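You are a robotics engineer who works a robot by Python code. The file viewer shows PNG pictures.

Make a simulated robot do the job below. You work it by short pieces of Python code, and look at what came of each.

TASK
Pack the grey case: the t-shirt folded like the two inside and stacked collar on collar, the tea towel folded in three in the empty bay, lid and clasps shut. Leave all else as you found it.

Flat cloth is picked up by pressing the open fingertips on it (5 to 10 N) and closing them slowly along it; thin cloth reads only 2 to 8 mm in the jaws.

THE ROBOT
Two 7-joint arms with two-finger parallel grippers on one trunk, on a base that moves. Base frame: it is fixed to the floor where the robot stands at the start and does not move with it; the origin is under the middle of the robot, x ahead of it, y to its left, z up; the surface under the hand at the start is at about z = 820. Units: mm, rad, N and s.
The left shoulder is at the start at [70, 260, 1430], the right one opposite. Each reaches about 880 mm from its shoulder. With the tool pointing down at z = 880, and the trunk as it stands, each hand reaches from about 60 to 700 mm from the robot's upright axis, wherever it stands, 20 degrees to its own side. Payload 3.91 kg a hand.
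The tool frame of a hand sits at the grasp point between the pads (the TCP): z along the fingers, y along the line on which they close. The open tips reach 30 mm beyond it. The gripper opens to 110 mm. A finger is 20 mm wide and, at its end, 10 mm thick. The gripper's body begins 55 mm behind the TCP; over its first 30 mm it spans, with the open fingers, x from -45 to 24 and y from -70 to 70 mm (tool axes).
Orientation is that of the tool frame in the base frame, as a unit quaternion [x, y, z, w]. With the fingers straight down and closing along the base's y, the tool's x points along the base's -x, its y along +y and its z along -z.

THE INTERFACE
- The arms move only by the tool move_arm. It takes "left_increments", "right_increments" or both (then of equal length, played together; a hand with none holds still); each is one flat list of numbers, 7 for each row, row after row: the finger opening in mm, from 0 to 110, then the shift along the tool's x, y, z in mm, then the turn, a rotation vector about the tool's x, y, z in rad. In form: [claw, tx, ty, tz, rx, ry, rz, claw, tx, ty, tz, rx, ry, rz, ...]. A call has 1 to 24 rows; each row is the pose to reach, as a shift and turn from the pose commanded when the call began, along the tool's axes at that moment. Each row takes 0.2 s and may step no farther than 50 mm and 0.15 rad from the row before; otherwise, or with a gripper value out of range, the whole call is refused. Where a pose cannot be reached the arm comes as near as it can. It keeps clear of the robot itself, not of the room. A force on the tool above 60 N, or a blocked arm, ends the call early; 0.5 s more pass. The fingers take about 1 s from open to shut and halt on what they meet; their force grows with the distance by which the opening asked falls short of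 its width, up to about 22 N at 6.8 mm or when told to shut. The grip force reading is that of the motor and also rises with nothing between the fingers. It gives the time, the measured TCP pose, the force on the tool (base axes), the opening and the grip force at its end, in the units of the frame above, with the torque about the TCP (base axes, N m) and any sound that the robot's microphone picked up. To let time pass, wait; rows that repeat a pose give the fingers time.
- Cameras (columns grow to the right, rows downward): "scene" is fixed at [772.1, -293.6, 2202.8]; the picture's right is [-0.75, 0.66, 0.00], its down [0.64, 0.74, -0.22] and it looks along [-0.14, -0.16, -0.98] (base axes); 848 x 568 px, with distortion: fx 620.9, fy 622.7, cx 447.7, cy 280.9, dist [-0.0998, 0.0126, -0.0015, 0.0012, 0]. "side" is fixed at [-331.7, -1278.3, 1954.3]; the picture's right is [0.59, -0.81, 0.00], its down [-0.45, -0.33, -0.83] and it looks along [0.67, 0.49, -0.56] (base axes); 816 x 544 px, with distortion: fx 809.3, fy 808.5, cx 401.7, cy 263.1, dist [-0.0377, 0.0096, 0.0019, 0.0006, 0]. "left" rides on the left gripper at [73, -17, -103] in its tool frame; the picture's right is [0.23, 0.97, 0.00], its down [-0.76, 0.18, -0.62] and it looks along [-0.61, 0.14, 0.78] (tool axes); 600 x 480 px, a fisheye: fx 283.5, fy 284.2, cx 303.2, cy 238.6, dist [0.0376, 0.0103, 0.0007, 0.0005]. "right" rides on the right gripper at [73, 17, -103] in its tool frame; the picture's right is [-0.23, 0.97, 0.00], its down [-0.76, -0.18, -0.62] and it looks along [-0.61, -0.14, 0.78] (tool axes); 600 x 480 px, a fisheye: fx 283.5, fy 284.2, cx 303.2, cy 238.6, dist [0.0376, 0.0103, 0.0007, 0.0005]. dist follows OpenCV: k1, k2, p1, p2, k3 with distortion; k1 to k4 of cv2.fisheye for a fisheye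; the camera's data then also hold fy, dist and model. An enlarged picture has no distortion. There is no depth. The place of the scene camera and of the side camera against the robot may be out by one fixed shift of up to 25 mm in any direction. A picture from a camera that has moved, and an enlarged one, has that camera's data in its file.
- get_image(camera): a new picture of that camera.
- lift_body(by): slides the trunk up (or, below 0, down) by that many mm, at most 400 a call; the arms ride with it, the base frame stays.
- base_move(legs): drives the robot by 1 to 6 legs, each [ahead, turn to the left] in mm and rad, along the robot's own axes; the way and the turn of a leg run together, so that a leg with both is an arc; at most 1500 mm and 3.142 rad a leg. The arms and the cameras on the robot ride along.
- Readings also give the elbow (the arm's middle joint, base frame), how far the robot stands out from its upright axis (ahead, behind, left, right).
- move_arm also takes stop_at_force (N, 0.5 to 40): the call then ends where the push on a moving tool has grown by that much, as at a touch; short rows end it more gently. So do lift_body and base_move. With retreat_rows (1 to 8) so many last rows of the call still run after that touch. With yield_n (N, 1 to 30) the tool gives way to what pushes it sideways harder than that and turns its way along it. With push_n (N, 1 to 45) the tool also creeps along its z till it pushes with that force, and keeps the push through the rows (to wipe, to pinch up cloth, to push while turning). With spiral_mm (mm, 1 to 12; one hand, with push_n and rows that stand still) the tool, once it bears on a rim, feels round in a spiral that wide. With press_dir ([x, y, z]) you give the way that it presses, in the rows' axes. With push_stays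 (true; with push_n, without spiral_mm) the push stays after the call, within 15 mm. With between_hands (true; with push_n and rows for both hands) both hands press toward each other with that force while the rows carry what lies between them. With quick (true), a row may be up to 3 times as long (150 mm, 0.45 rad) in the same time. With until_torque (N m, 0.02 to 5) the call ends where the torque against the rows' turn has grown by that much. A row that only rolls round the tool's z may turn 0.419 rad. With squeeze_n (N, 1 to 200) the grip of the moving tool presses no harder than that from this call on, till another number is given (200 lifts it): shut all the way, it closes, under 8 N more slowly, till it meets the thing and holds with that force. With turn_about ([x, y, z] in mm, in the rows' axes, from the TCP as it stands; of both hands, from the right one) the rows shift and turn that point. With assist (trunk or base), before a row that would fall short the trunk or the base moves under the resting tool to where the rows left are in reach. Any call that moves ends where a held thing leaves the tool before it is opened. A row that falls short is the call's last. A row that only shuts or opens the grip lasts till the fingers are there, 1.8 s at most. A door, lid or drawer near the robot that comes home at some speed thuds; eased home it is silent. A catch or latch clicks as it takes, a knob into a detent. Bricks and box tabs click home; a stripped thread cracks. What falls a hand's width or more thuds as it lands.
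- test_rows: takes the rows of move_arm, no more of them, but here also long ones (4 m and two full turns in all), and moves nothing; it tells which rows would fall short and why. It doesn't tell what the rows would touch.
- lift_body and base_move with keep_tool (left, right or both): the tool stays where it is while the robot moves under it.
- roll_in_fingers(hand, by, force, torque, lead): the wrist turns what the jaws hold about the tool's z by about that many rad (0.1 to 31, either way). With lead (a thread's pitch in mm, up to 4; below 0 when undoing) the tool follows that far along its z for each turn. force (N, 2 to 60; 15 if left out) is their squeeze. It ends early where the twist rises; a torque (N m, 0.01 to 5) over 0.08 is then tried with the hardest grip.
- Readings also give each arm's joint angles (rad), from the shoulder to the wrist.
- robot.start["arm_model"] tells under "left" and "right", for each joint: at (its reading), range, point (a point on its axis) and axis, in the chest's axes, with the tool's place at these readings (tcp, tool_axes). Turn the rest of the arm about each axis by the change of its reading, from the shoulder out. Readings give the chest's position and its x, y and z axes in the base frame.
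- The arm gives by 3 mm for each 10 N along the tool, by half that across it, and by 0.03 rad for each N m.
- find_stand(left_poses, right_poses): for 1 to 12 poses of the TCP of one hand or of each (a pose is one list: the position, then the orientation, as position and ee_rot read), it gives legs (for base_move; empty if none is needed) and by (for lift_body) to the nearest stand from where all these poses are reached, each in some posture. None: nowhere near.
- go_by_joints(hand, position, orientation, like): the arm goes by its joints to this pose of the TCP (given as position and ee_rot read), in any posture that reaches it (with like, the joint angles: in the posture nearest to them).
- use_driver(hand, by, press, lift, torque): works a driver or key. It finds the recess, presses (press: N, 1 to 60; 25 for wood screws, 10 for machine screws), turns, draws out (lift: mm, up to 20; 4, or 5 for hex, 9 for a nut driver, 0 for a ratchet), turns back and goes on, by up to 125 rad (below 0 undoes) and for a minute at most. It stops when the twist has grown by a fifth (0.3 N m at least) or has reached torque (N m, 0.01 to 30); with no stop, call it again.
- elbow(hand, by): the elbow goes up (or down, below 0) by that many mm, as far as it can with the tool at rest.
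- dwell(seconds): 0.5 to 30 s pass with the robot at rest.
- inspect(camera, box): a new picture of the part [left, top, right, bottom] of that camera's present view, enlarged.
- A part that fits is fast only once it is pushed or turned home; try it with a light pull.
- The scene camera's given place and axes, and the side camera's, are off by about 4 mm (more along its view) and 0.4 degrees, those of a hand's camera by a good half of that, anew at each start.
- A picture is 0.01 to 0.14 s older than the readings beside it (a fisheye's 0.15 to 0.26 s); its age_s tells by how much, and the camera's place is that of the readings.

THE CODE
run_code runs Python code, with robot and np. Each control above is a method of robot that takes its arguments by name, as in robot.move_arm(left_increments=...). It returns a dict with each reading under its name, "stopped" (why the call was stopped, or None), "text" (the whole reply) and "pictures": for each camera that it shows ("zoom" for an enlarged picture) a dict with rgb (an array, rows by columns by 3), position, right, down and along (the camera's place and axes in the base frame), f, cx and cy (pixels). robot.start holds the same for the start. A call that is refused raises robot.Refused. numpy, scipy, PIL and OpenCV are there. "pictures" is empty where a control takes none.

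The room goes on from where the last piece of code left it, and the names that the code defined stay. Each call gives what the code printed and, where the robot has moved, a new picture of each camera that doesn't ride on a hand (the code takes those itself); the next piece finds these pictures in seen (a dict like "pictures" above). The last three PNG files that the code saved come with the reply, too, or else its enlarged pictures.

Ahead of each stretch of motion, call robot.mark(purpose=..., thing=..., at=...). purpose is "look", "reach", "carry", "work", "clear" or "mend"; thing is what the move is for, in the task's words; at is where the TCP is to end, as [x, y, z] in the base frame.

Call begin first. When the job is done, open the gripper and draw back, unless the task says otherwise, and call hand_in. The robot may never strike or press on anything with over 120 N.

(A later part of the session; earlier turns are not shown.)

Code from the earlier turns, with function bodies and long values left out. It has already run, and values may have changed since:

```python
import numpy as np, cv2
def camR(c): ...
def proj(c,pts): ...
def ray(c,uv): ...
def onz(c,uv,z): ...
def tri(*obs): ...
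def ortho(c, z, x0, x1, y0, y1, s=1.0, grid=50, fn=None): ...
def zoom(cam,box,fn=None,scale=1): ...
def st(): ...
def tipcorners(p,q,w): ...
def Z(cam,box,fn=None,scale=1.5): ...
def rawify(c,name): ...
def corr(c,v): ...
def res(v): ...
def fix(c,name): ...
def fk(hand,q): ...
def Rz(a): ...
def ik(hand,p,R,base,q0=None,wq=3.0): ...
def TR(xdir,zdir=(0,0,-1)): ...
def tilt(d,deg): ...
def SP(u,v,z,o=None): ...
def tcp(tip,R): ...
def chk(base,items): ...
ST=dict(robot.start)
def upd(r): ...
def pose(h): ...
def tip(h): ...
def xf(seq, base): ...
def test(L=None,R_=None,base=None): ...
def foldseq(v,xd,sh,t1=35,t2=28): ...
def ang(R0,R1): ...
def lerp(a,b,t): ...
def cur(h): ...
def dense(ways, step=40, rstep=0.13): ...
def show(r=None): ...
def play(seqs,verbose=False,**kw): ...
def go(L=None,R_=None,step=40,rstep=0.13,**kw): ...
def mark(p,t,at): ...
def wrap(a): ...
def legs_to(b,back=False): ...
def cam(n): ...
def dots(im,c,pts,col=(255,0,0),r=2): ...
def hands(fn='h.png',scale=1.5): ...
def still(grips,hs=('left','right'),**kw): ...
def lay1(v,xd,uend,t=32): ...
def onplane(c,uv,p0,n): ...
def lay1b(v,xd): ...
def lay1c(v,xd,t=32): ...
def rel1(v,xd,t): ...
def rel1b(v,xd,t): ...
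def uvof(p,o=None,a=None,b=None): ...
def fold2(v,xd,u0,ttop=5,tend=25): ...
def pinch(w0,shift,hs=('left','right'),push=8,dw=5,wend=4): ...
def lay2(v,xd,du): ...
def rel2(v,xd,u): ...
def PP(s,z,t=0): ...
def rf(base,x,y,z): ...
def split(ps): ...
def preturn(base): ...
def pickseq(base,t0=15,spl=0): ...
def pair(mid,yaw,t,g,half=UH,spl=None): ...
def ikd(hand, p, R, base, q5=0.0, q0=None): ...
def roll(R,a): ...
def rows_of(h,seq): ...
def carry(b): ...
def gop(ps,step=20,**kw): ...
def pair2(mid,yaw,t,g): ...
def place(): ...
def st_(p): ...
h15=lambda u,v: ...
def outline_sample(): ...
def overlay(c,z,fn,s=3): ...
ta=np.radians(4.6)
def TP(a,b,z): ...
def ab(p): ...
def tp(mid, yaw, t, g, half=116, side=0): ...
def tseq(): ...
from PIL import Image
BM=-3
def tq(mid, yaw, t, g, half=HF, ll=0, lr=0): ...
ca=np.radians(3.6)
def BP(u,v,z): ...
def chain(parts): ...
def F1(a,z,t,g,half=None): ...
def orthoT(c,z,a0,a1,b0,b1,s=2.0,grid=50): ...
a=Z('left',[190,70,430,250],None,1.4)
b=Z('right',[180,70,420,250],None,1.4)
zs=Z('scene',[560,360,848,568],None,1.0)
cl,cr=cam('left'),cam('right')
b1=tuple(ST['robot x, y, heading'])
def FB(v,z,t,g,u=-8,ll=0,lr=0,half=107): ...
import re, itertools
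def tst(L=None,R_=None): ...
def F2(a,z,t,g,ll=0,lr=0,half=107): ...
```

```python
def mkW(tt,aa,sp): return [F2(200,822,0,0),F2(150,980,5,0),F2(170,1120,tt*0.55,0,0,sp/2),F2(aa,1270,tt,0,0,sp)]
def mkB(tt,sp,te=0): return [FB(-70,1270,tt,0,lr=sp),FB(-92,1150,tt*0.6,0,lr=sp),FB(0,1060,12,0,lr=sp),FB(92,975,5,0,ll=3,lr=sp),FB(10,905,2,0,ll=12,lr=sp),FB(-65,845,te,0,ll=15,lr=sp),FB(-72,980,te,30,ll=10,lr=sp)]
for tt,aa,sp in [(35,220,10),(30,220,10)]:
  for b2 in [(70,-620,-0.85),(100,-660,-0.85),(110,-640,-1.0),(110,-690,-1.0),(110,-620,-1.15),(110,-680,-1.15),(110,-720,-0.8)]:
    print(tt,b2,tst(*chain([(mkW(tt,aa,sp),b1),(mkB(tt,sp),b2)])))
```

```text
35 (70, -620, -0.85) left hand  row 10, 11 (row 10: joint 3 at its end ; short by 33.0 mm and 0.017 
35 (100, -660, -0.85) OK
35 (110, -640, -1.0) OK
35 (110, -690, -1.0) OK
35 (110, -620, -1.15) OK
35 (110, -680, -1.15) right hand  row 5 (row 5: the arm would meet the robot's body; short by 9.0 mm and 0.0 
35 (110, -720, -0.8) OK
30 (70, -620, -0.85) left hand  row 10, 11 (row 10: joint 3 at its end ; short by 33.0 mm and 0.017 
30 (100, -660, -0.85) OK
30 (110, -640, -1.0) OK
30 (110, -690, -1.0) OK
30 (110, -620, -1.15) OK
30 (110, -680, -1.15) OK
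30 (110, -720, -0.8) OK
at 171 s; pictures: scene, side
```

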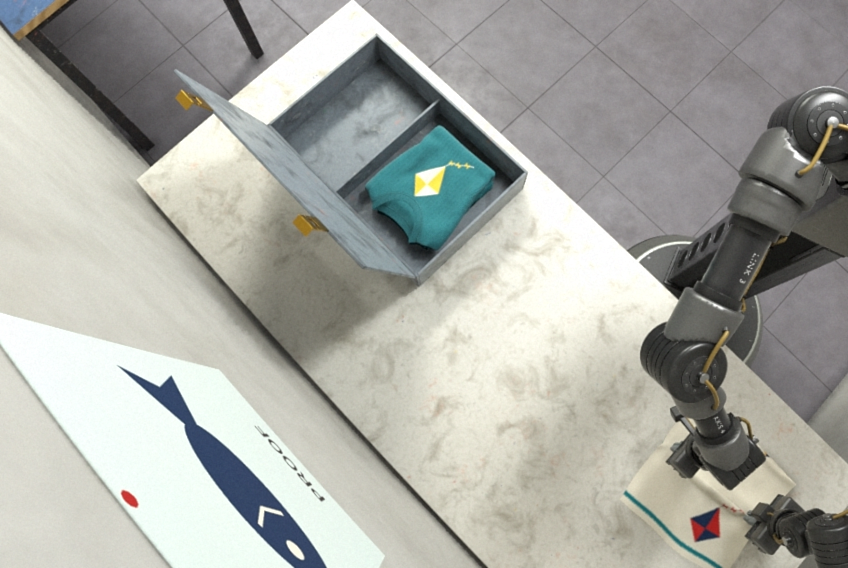

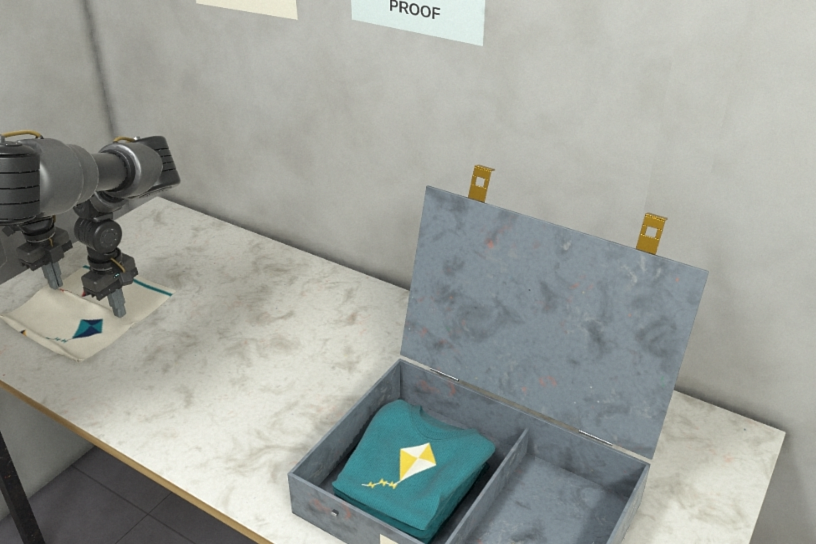

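```python
mark('mend','tea towel',tcp(TP(200,6,822),np.diag([-1.,1,-1])))
def one(h,a,b,z,t,g,le=0):
    p=tq(TP(a,b,z),ta,t,g,half=0,ll=le,lr=le); return p[0] if h=='left' else p[1]
go([one('left',198,106,849,0,30),one('left',198,108,846,-1,54),one('left',198,110,838,-1.2,54)],[one('right',200,-107,848,0,30),one('right',202,-103,844,-1,54),one('right',203,-101,836,-1.2,54)],step=5); show()
print(ST['left_ft_torque'],ST['right_ft_torque'])
zs=Z('scene',[560,360,848,568],None,1.0); cl,cr=hands(); zd=Z('side',[0,250,180,380],'z2.png',1.4)
Image.fromarray(np.hstack([orthoT(zs,822,10,410,-180,180),orthoT(cl,822,10,410,0,180),orthoT(cr,822,10,410,-180,0)])).save('o.png')
```

```text
left: tip [426.1 268.3 838.1] z [-0.02 -0.   -1.  ] F [-0.1  0.3 -0.1] w 54.1 gf 0.0 q [ 1.14  0.03 -1.93  0.75 -1.03 -0.04  0.46] elb [241.0, 321.0, 1260.0]
right: tip [448.1  58.7 835.9] z [-0.02 -0.   -1.  ] F [-0.3 -0.1  0. ] w 54.1 gf 0.0 q [ 1.16  0.06 -2.01  1.1  -0.99 -0.15  1.41] elb [441.0, -133.0, 1265.0]
base [-36.5, -62.1, 0.411] chest z 1428.7 t 172.7 stopped None
[-0.05, -0.01, 0.01] [0.01, -0.04, 0.02]
at 173 s; pictures: scene, side, h.png, z2.png, o.png
```

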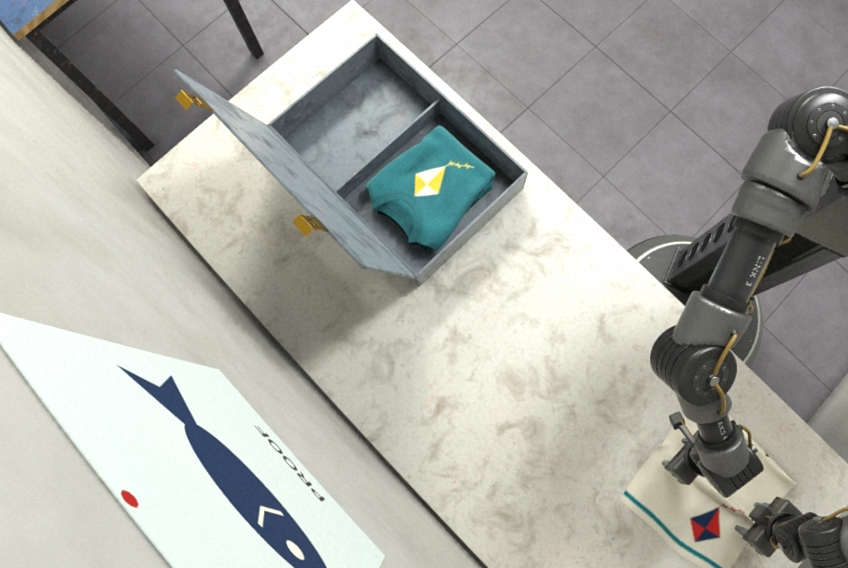

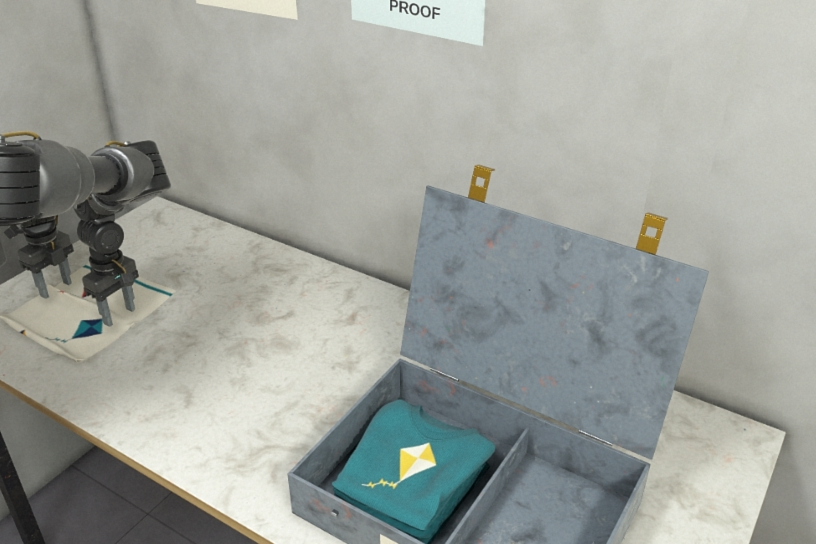

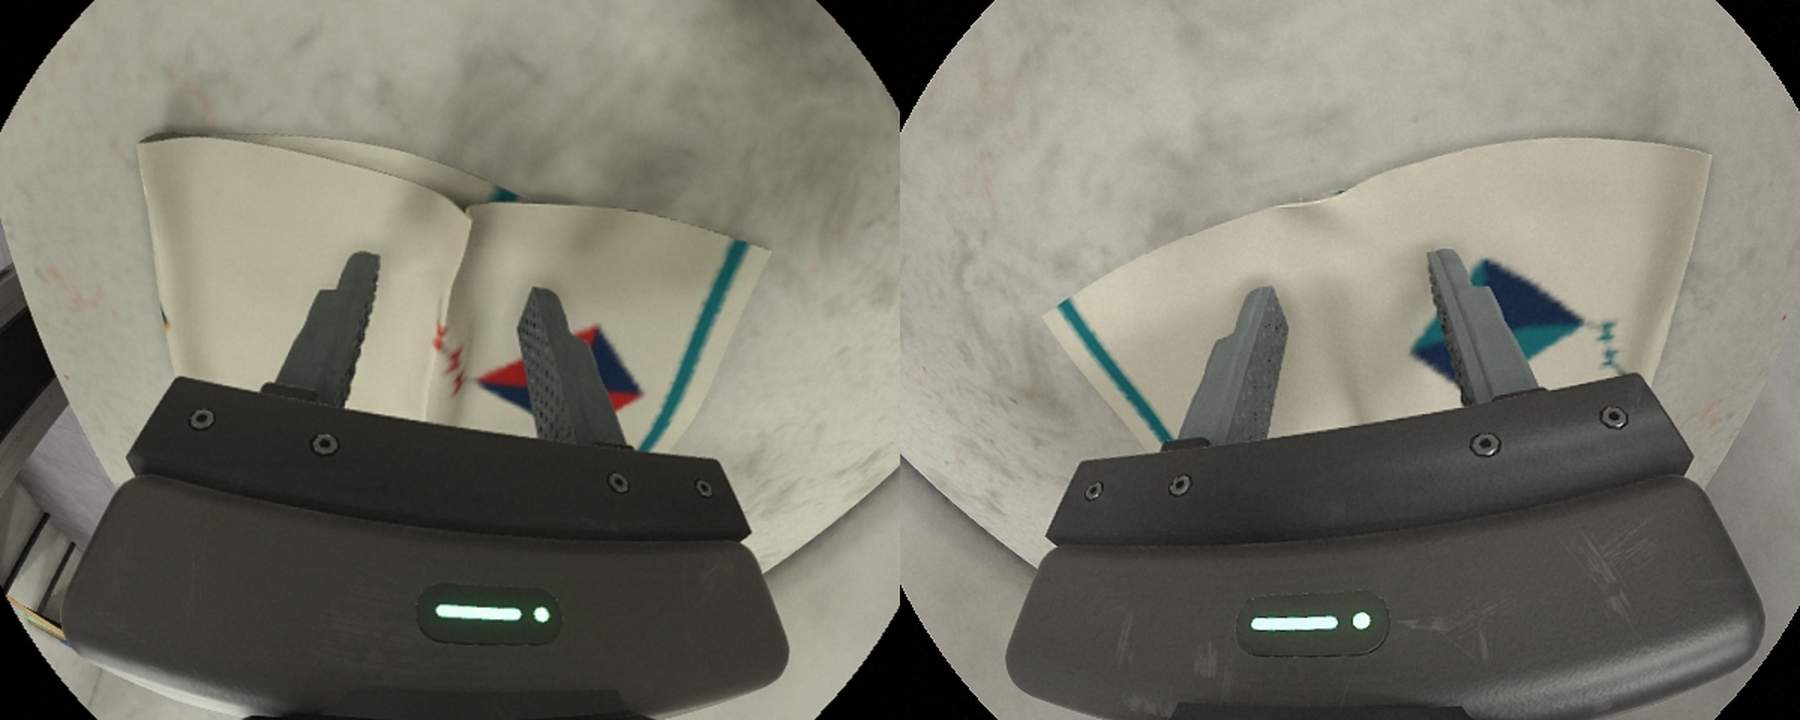

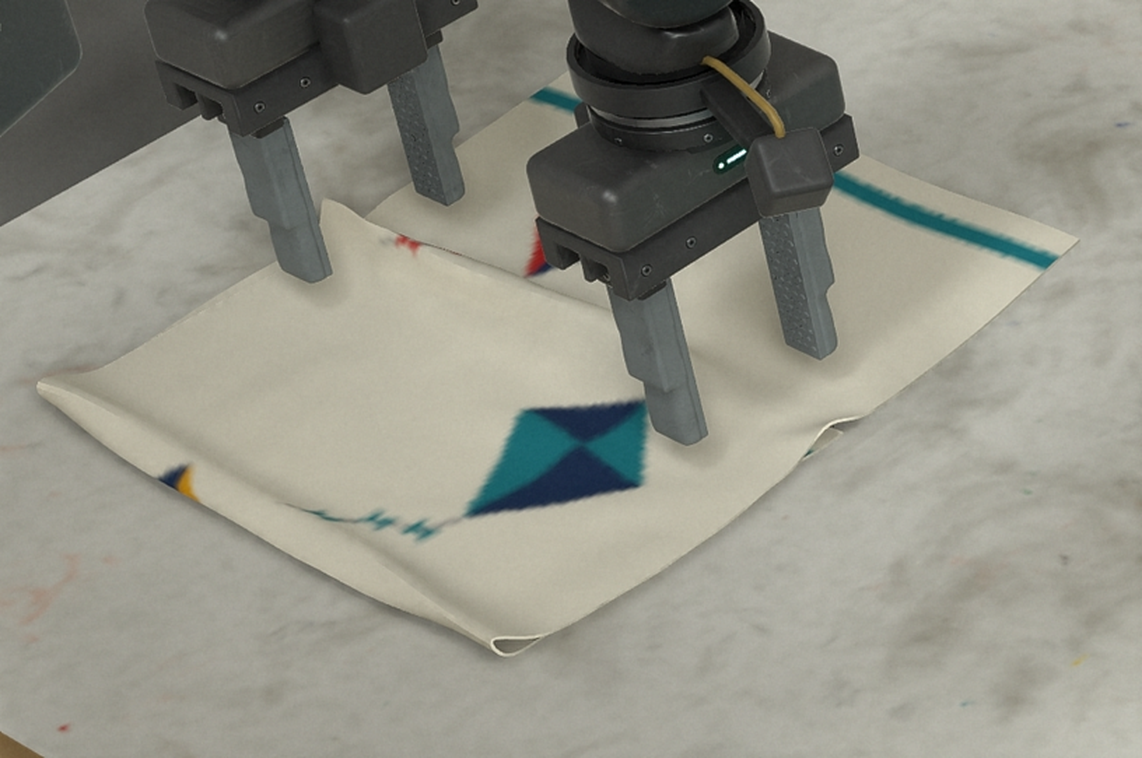

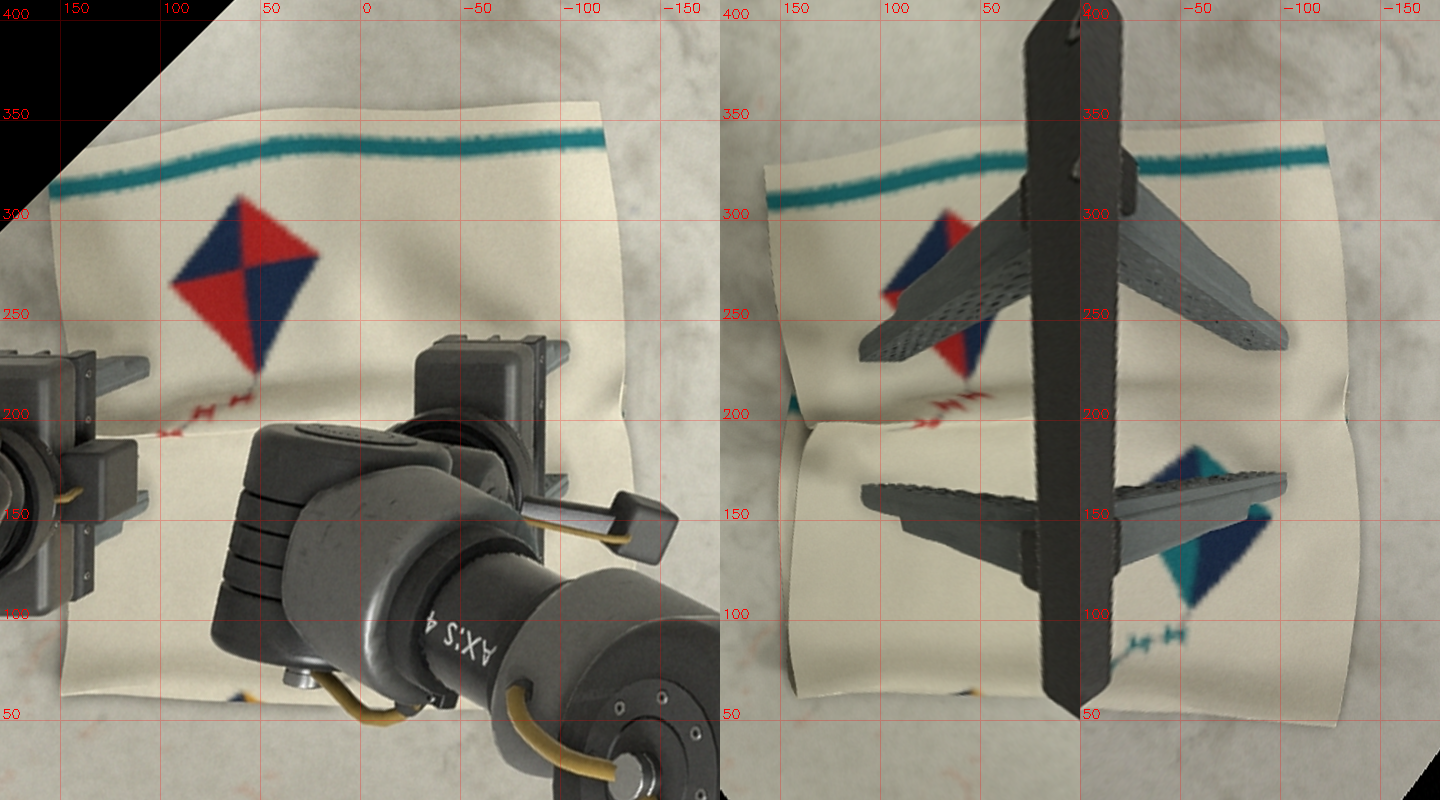

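```python
go(None,[one('right',204,-101,827,-1.2,54)],step=30)
r=still([54]*5,hs=('right',),push_n=8); print(ST['right_ft_torque'],ST['right_contact_force'],tip('right'))
r=still([54,54,46,38,30,22,16,0,0],hs=('right',),push_n=8); show()
a=Z('left',[190,70,430,250],None,1.4); b=Z('right',[180,70,420,250],None,1.4)
Image.fromarray(np.hstack([a['rgb'],b['rgb']])).save('h.png')
zd=Z('side',[0,250,180,380],'z2.png',1.4)
```

```text
[-0.03, 0.0, 0.02] [-0.4, -1.2, 8.0] [450.13529401  58.1394514  820.40366052]
left: tip [426.  268.4 838.5] z [-0.02 -0.   -1.  ] F [ 0.2  0.2 -0.1] w 54.1 gf 0.1 q [ 1.14  0.03 -1.93  0.75 -1.03 -0.04  0.46] elb [241.0, 320.0, 1260.0]
right: tip [449.8  58.8 820.5] z [-0.03 -0.   -1.  ] F [-1.5 -0.1  8.4] w 10.4 gf 20.6 q [ 1.13  0.03 -2.02  1.01 -0.96 -0.12  1.36] elb [432.0, -128.0, 1254.0]
base [-36.5, -62.1, 0.411] chest z 1428.7 t 178.0 stopped None
at 178 s; pictures: scene, side, h.png, z2.png
```

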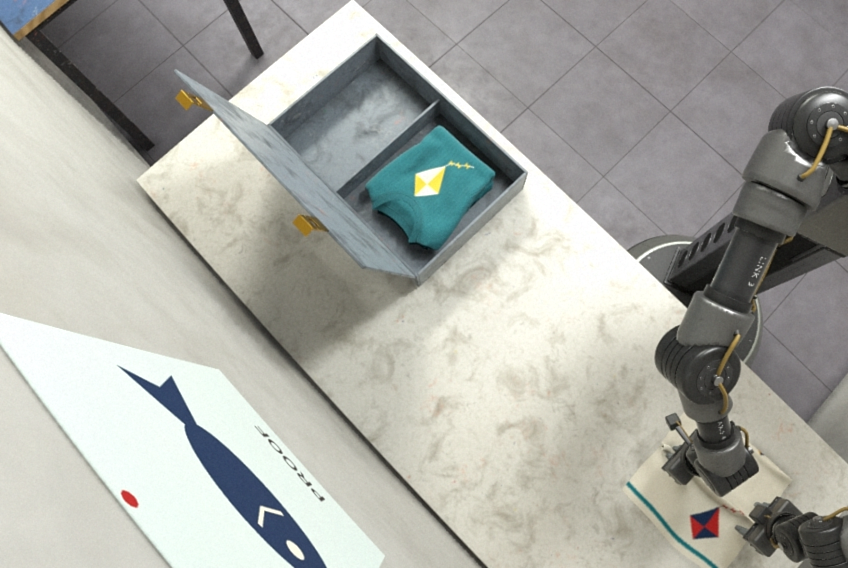

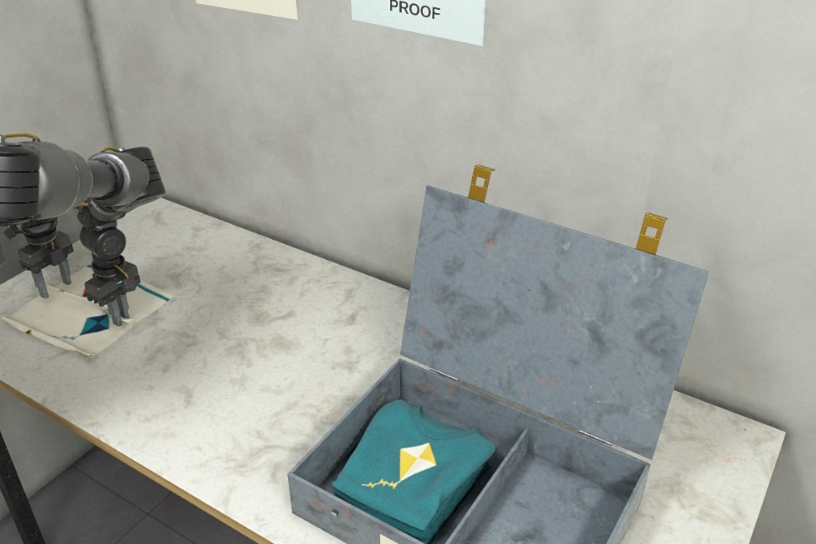

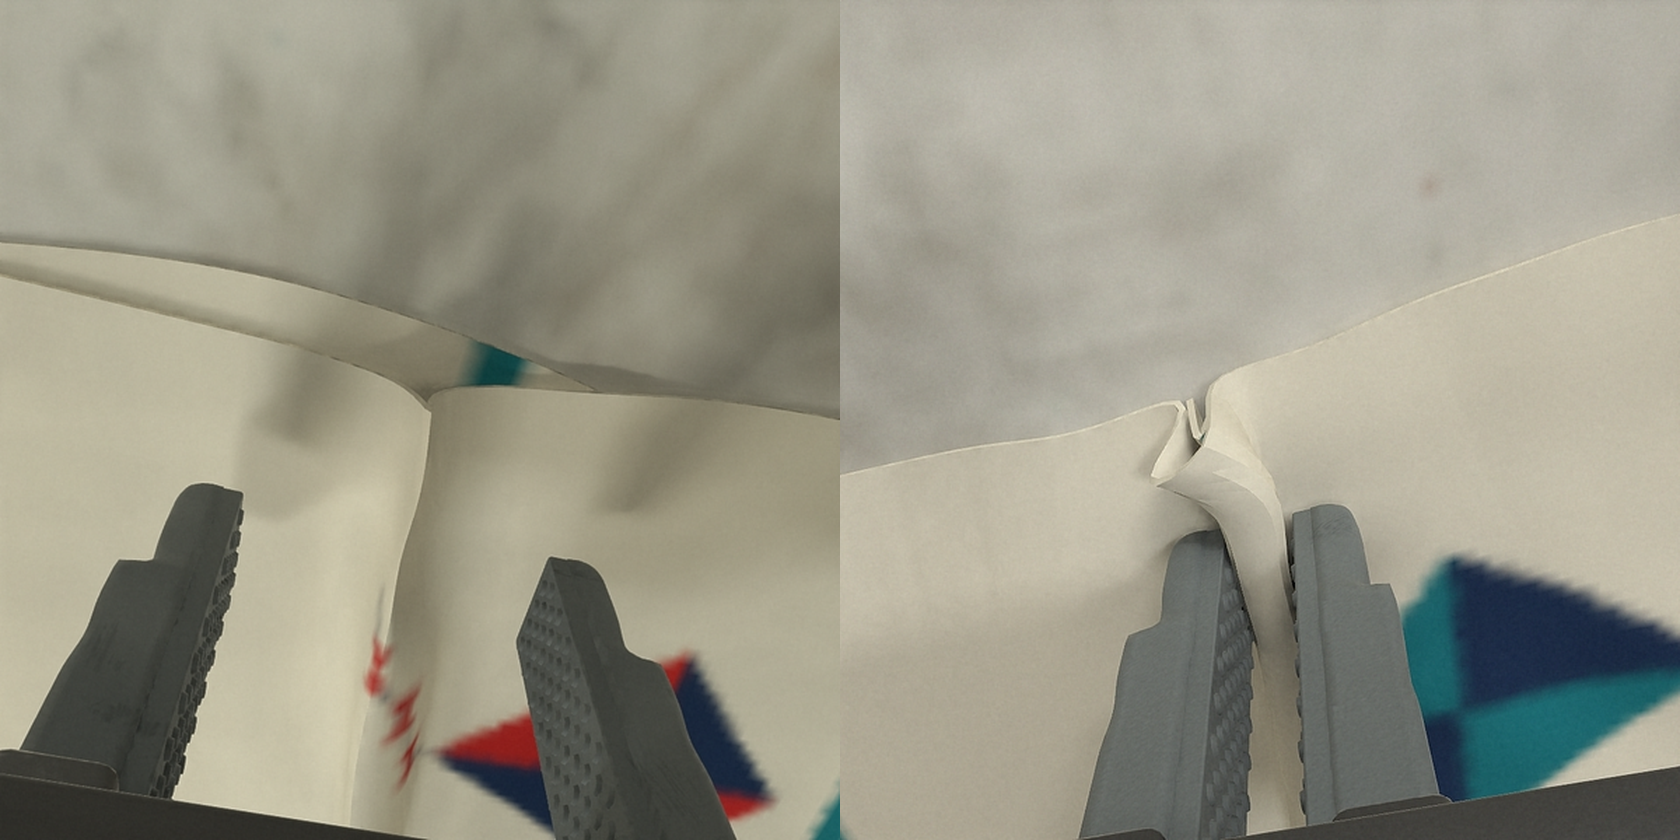

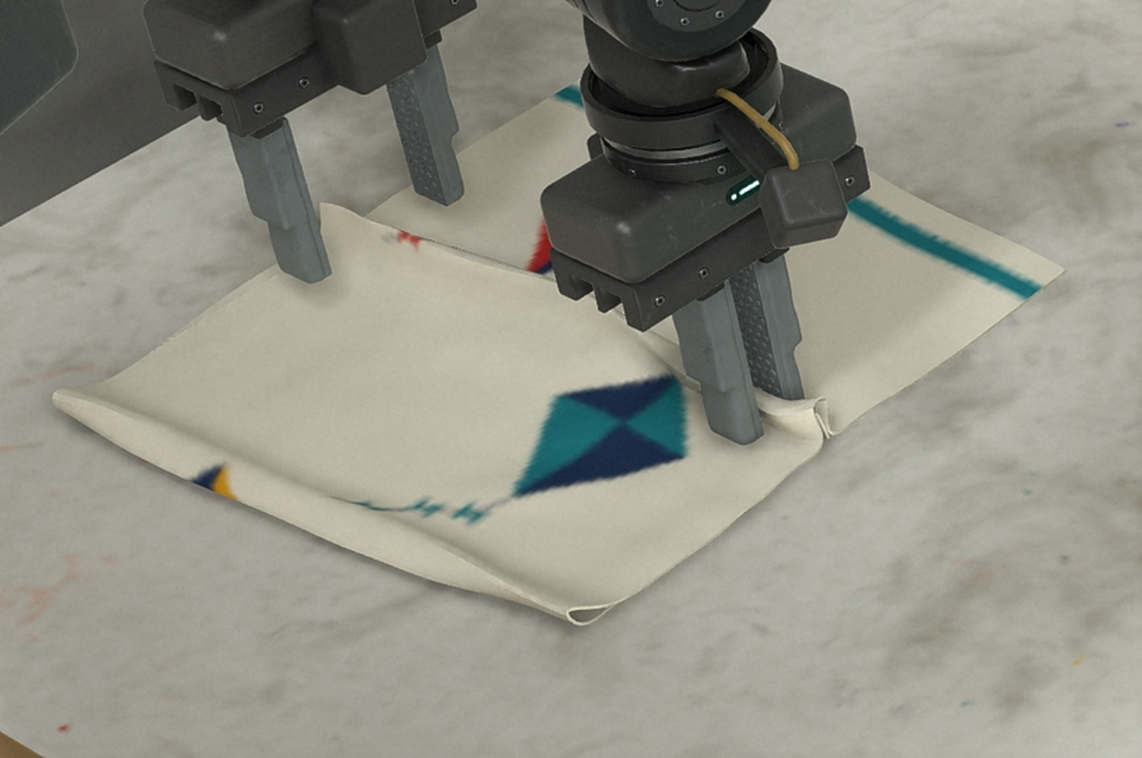

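```python
zs=Z('scene',[560,360,848,568],None,1.0); cl=cam('left'); cr=cam('right'); zl=Z('left',[190,70,430,250],None,1.0)
Image.fromarray(np.hstack([orthoT(zs,822,10,410,-180,180),orthoT(cl,822,10,410,0,180),orthoT(cr,822,10,410,-180,0)])).save('o.png')
Image.fromarray(orthoT(zl,821,140,270,60,170,s=6,grid=10)).save('z.png')
```

```text
at 178 s; pictures: o.png, z.png
```

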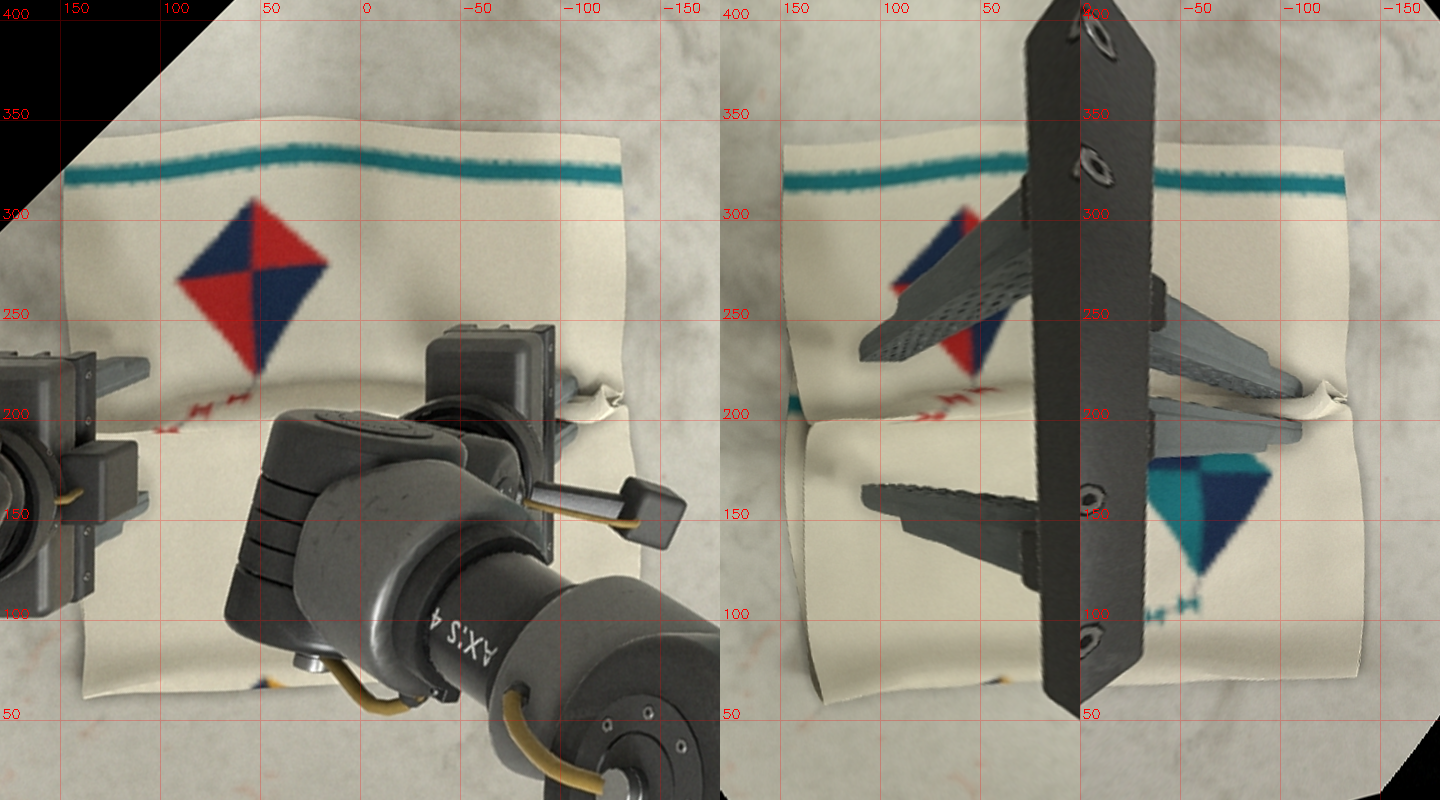

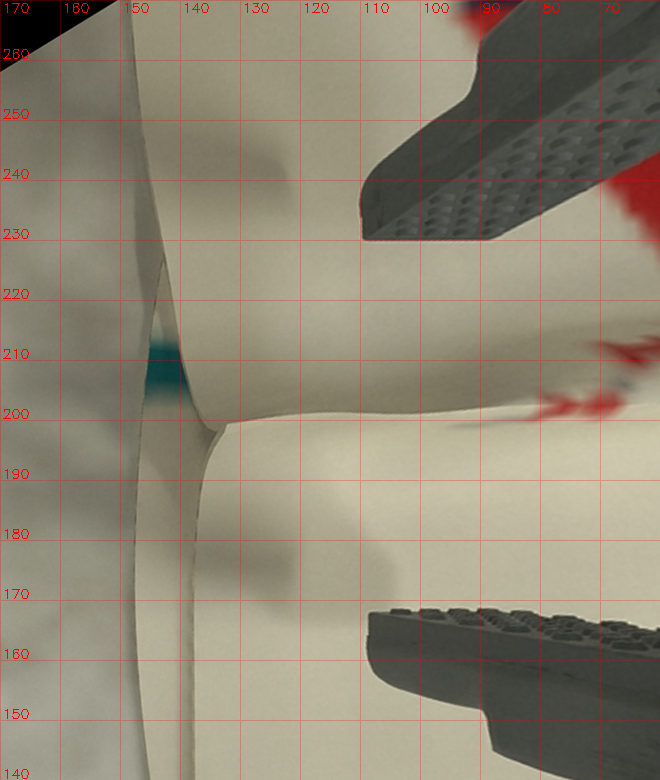

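```python
go([one('left',197,109,828,0,46)],None,step=30)
r=still([46]*5,hs=('left',),push_n=8); print(ST['left_ft_torque'],ST['left_contact_force'],tip('left'),ST['left_grip_width'],ab(tip('left')))
r=still([46,46,38,30,22,16,0,0],hs=('left',),push_n=8); show()
a=Z('left',[190,70,430,250],None,1.4); b=Z('right',[180,70,420,250],None,1.4)
Image.fromarray(np.hstack([a['rgb'],b['rgb']])).save('h.png')
zd=Z('side',[0,250,180,380],'z2.png',1.4)
```

```text
[0.05, 0.0, 0.0] [-1.7, 0.0, 9.4] [426.41862878 268.61709607 822.00102008] 46.1 (197.9, 110.1)
left: tip [427.2 268.3 822.2] z [ 0.  0. -1.] F [-1.6  0.   9.1] w 6.8 gf 3.1 q [ 1.1   0.01 -1.94  0.69 -0.98 -0.03  0.42] elb [238.0, 311.0, 1249.0]
right: tip [449.8  58.8 820.5] z [-0.02 -0.   -1.  ] F [-0.6  0.8  6.8] w 10.4 gf 20.6 q [ 1.13  0.03 -2.02  1.01 -0.96 -0.13  1.36] elb [432.0, -128.0, 1254.0]
base [-36.5, -62.1, 0.411] chest z 1428.7 t 188.6 stopped None
at 189 s; pictures: scene, side, h.png, z2.png
```

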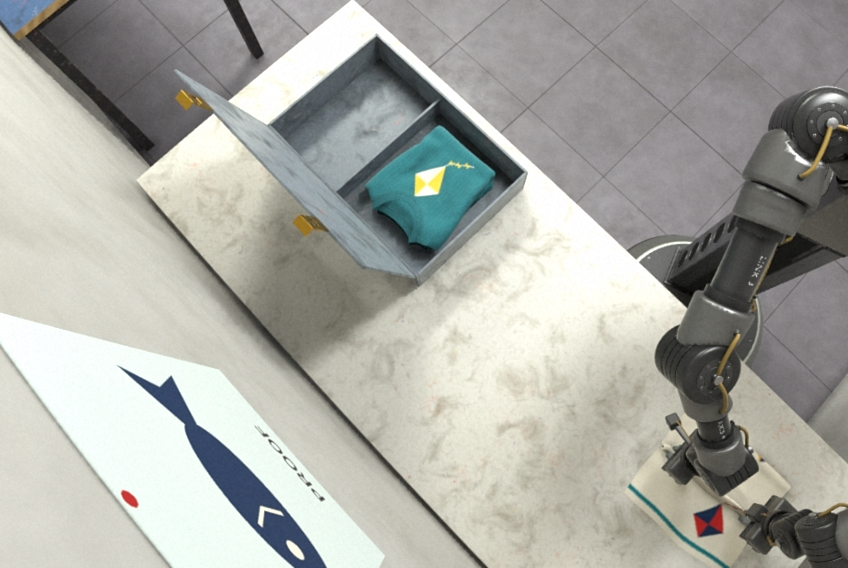

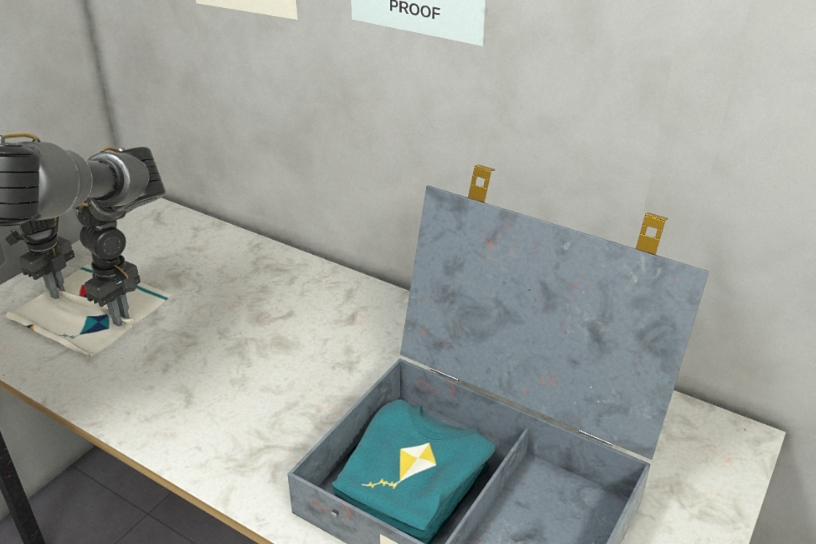

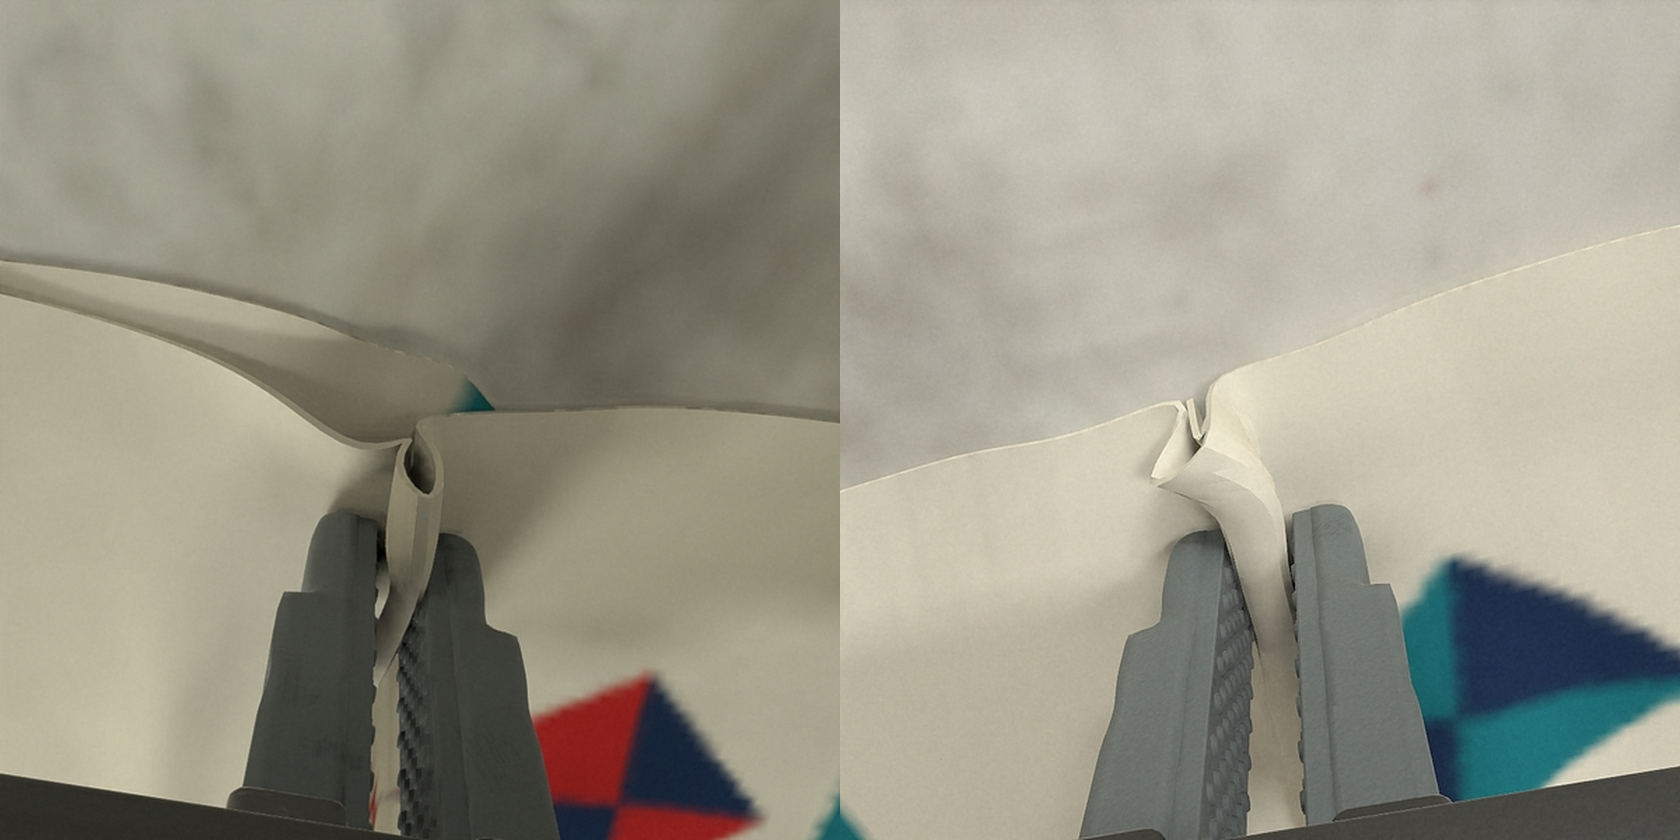

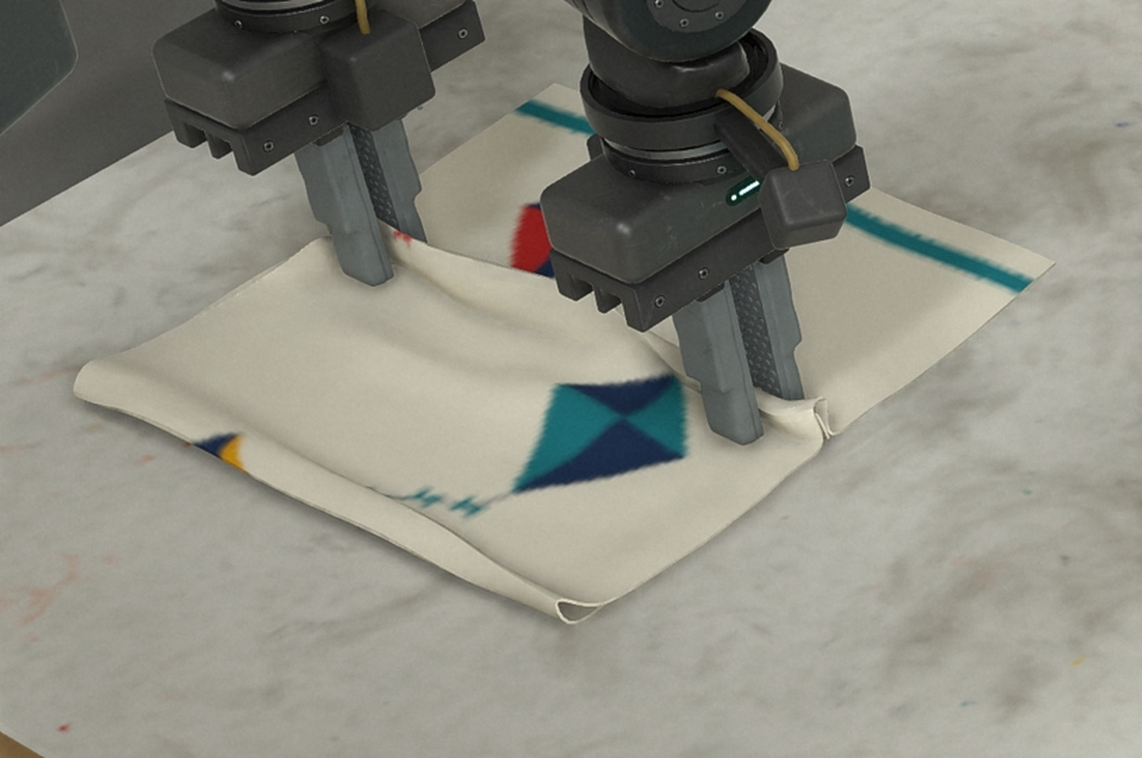

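```python
mark('work','tea towel',tcp(TP(215,4,1080),F1(215,1080,30,0)[0][1]))
go([one('left',198,109.5,857,0,0)],[one('right',204,-101,856,0,0)],step=12); show()
a=Z('left',[190,70,430,250],None,1.4); b=Z('right',[180,70,420,250],None,1.4)
Image.fromarray(np.hstack([a['rgb'],b['rgb']])).save('h.png')
zd=Z('side',[0,250,180,380],'z2.png',1.4)
```

```text
left: tip [425.7 267.9 853.9] z [-0.  0. -1.] F [ 0.1 -0.1 -0.1] w 2.4 gf 21.8 q [ 1.16  0.08 -1.88  0.88 -1.05 -0.1   0.5 ] elb [238.0, 340.0, 1269.0]
right: tip [449.7  58.  853.7] z [ 0.01  0.   -1.  ] F [0.  0.  0.2] w 9.9 gf 19.3 q [ 1.18  0.08 -1.98  1.18 -1.02 -0.2   1.45] elb [449.0, -141.0, 1274.0]
base [-36.5, -62.1, 0.411] chest z 1428.7 t 190.0 stopped None
at 190 s; pictures: scene, side, h.png, z2.png
```

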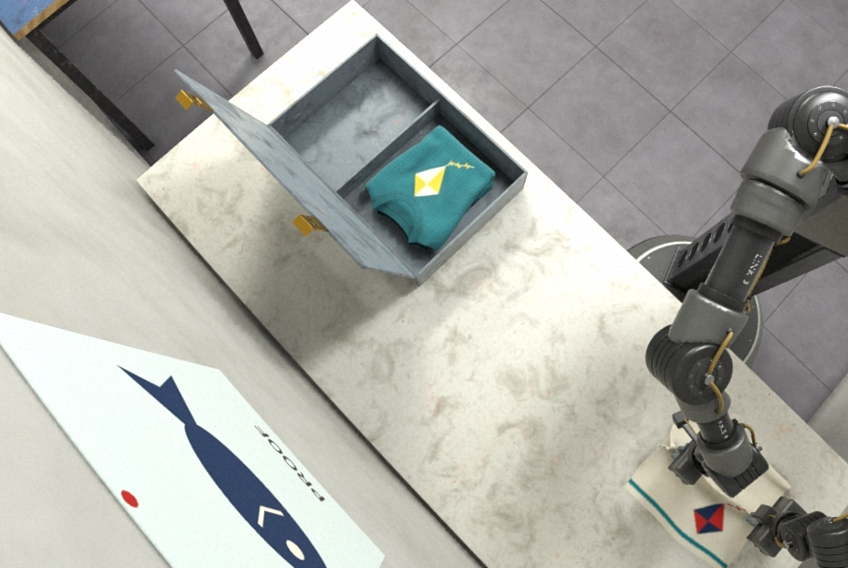

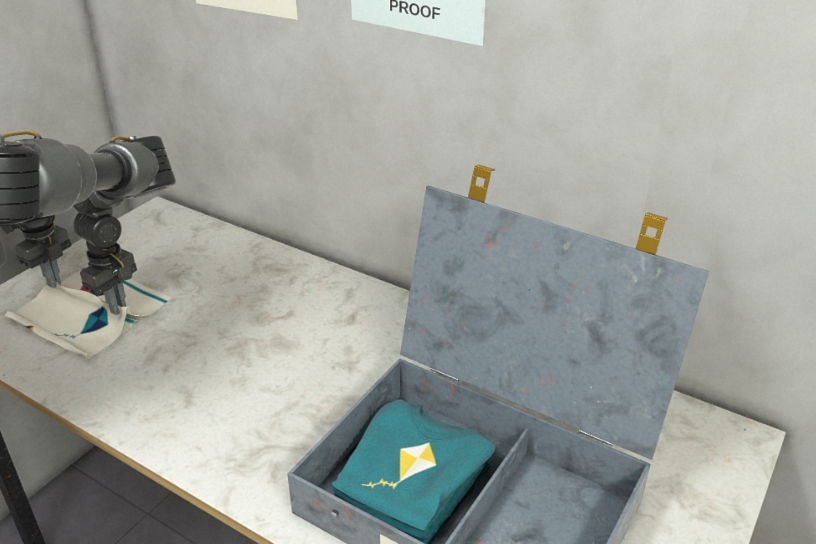

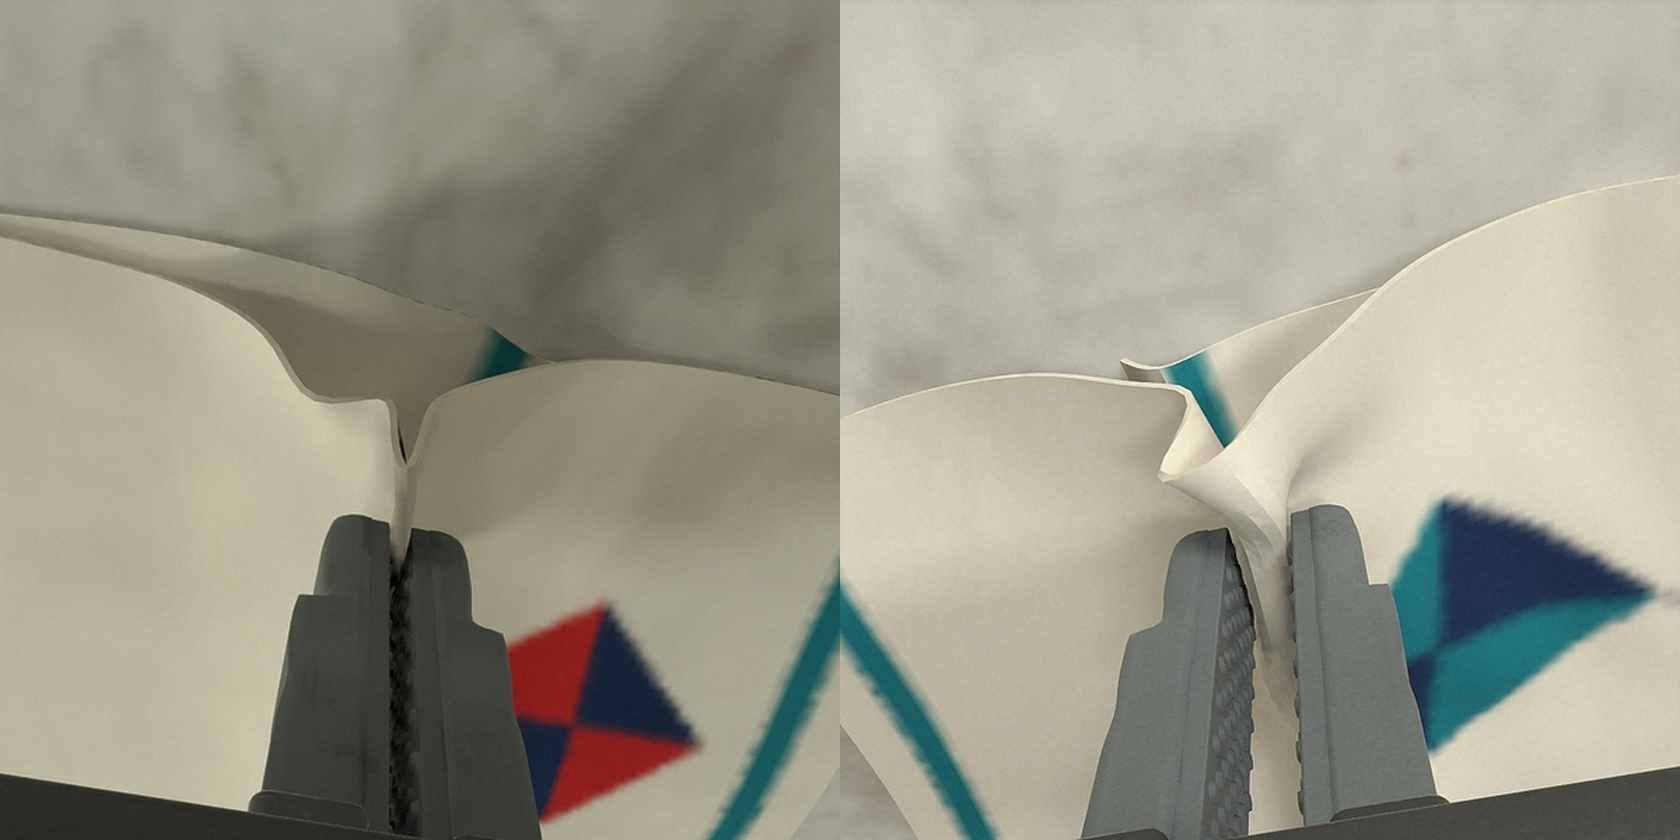

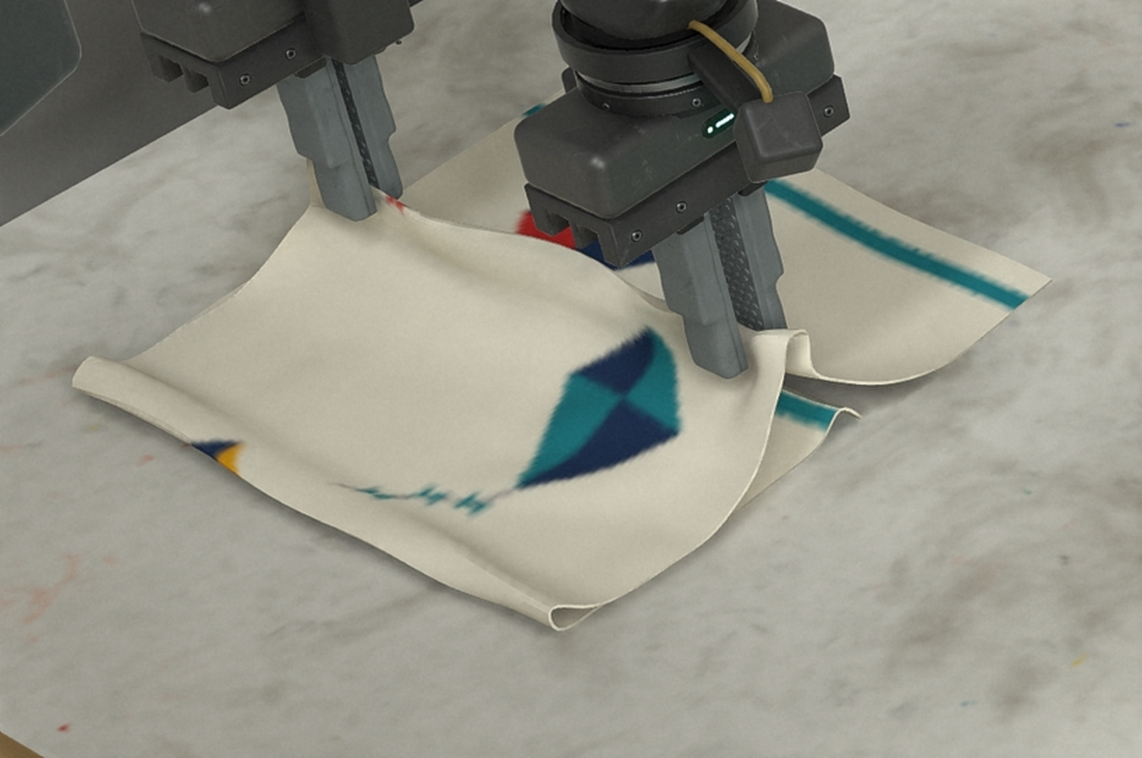

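```python
BM=4.2
def mkW(tt,aa,sp,zt=1262): return [F2(197,930,0,0,half=105),F2(190,1040,8,0,0,sp*0.3,half=104.5),F2(195,1150,tt*0.65,0,0,sp*0.65,half=104),F2(aa,zt,tt,0,0,sp,half=103.5)]
for tt,aa,sp in [(30,210,0),(30,210,5),(25,200,5),(30,210,10),(35,240,0),(35,240,5)]:
    print(tt,aa,sp,tst(*split(mkW(tt,aa,sp))),'||',tst(*chain([(mkW(tt,aa,sp),b1),(mkB(tt,sp),(100,-670,-0.95))])))
```

```text
30 210 0 OK || OK
30 210 5 OK || OK
25 200 5 OK || OK
30 210 10 OK || OK
35 240 0 OK || OK
35 240 5 OK || OK
at 190 s; pictures: scene, side
```

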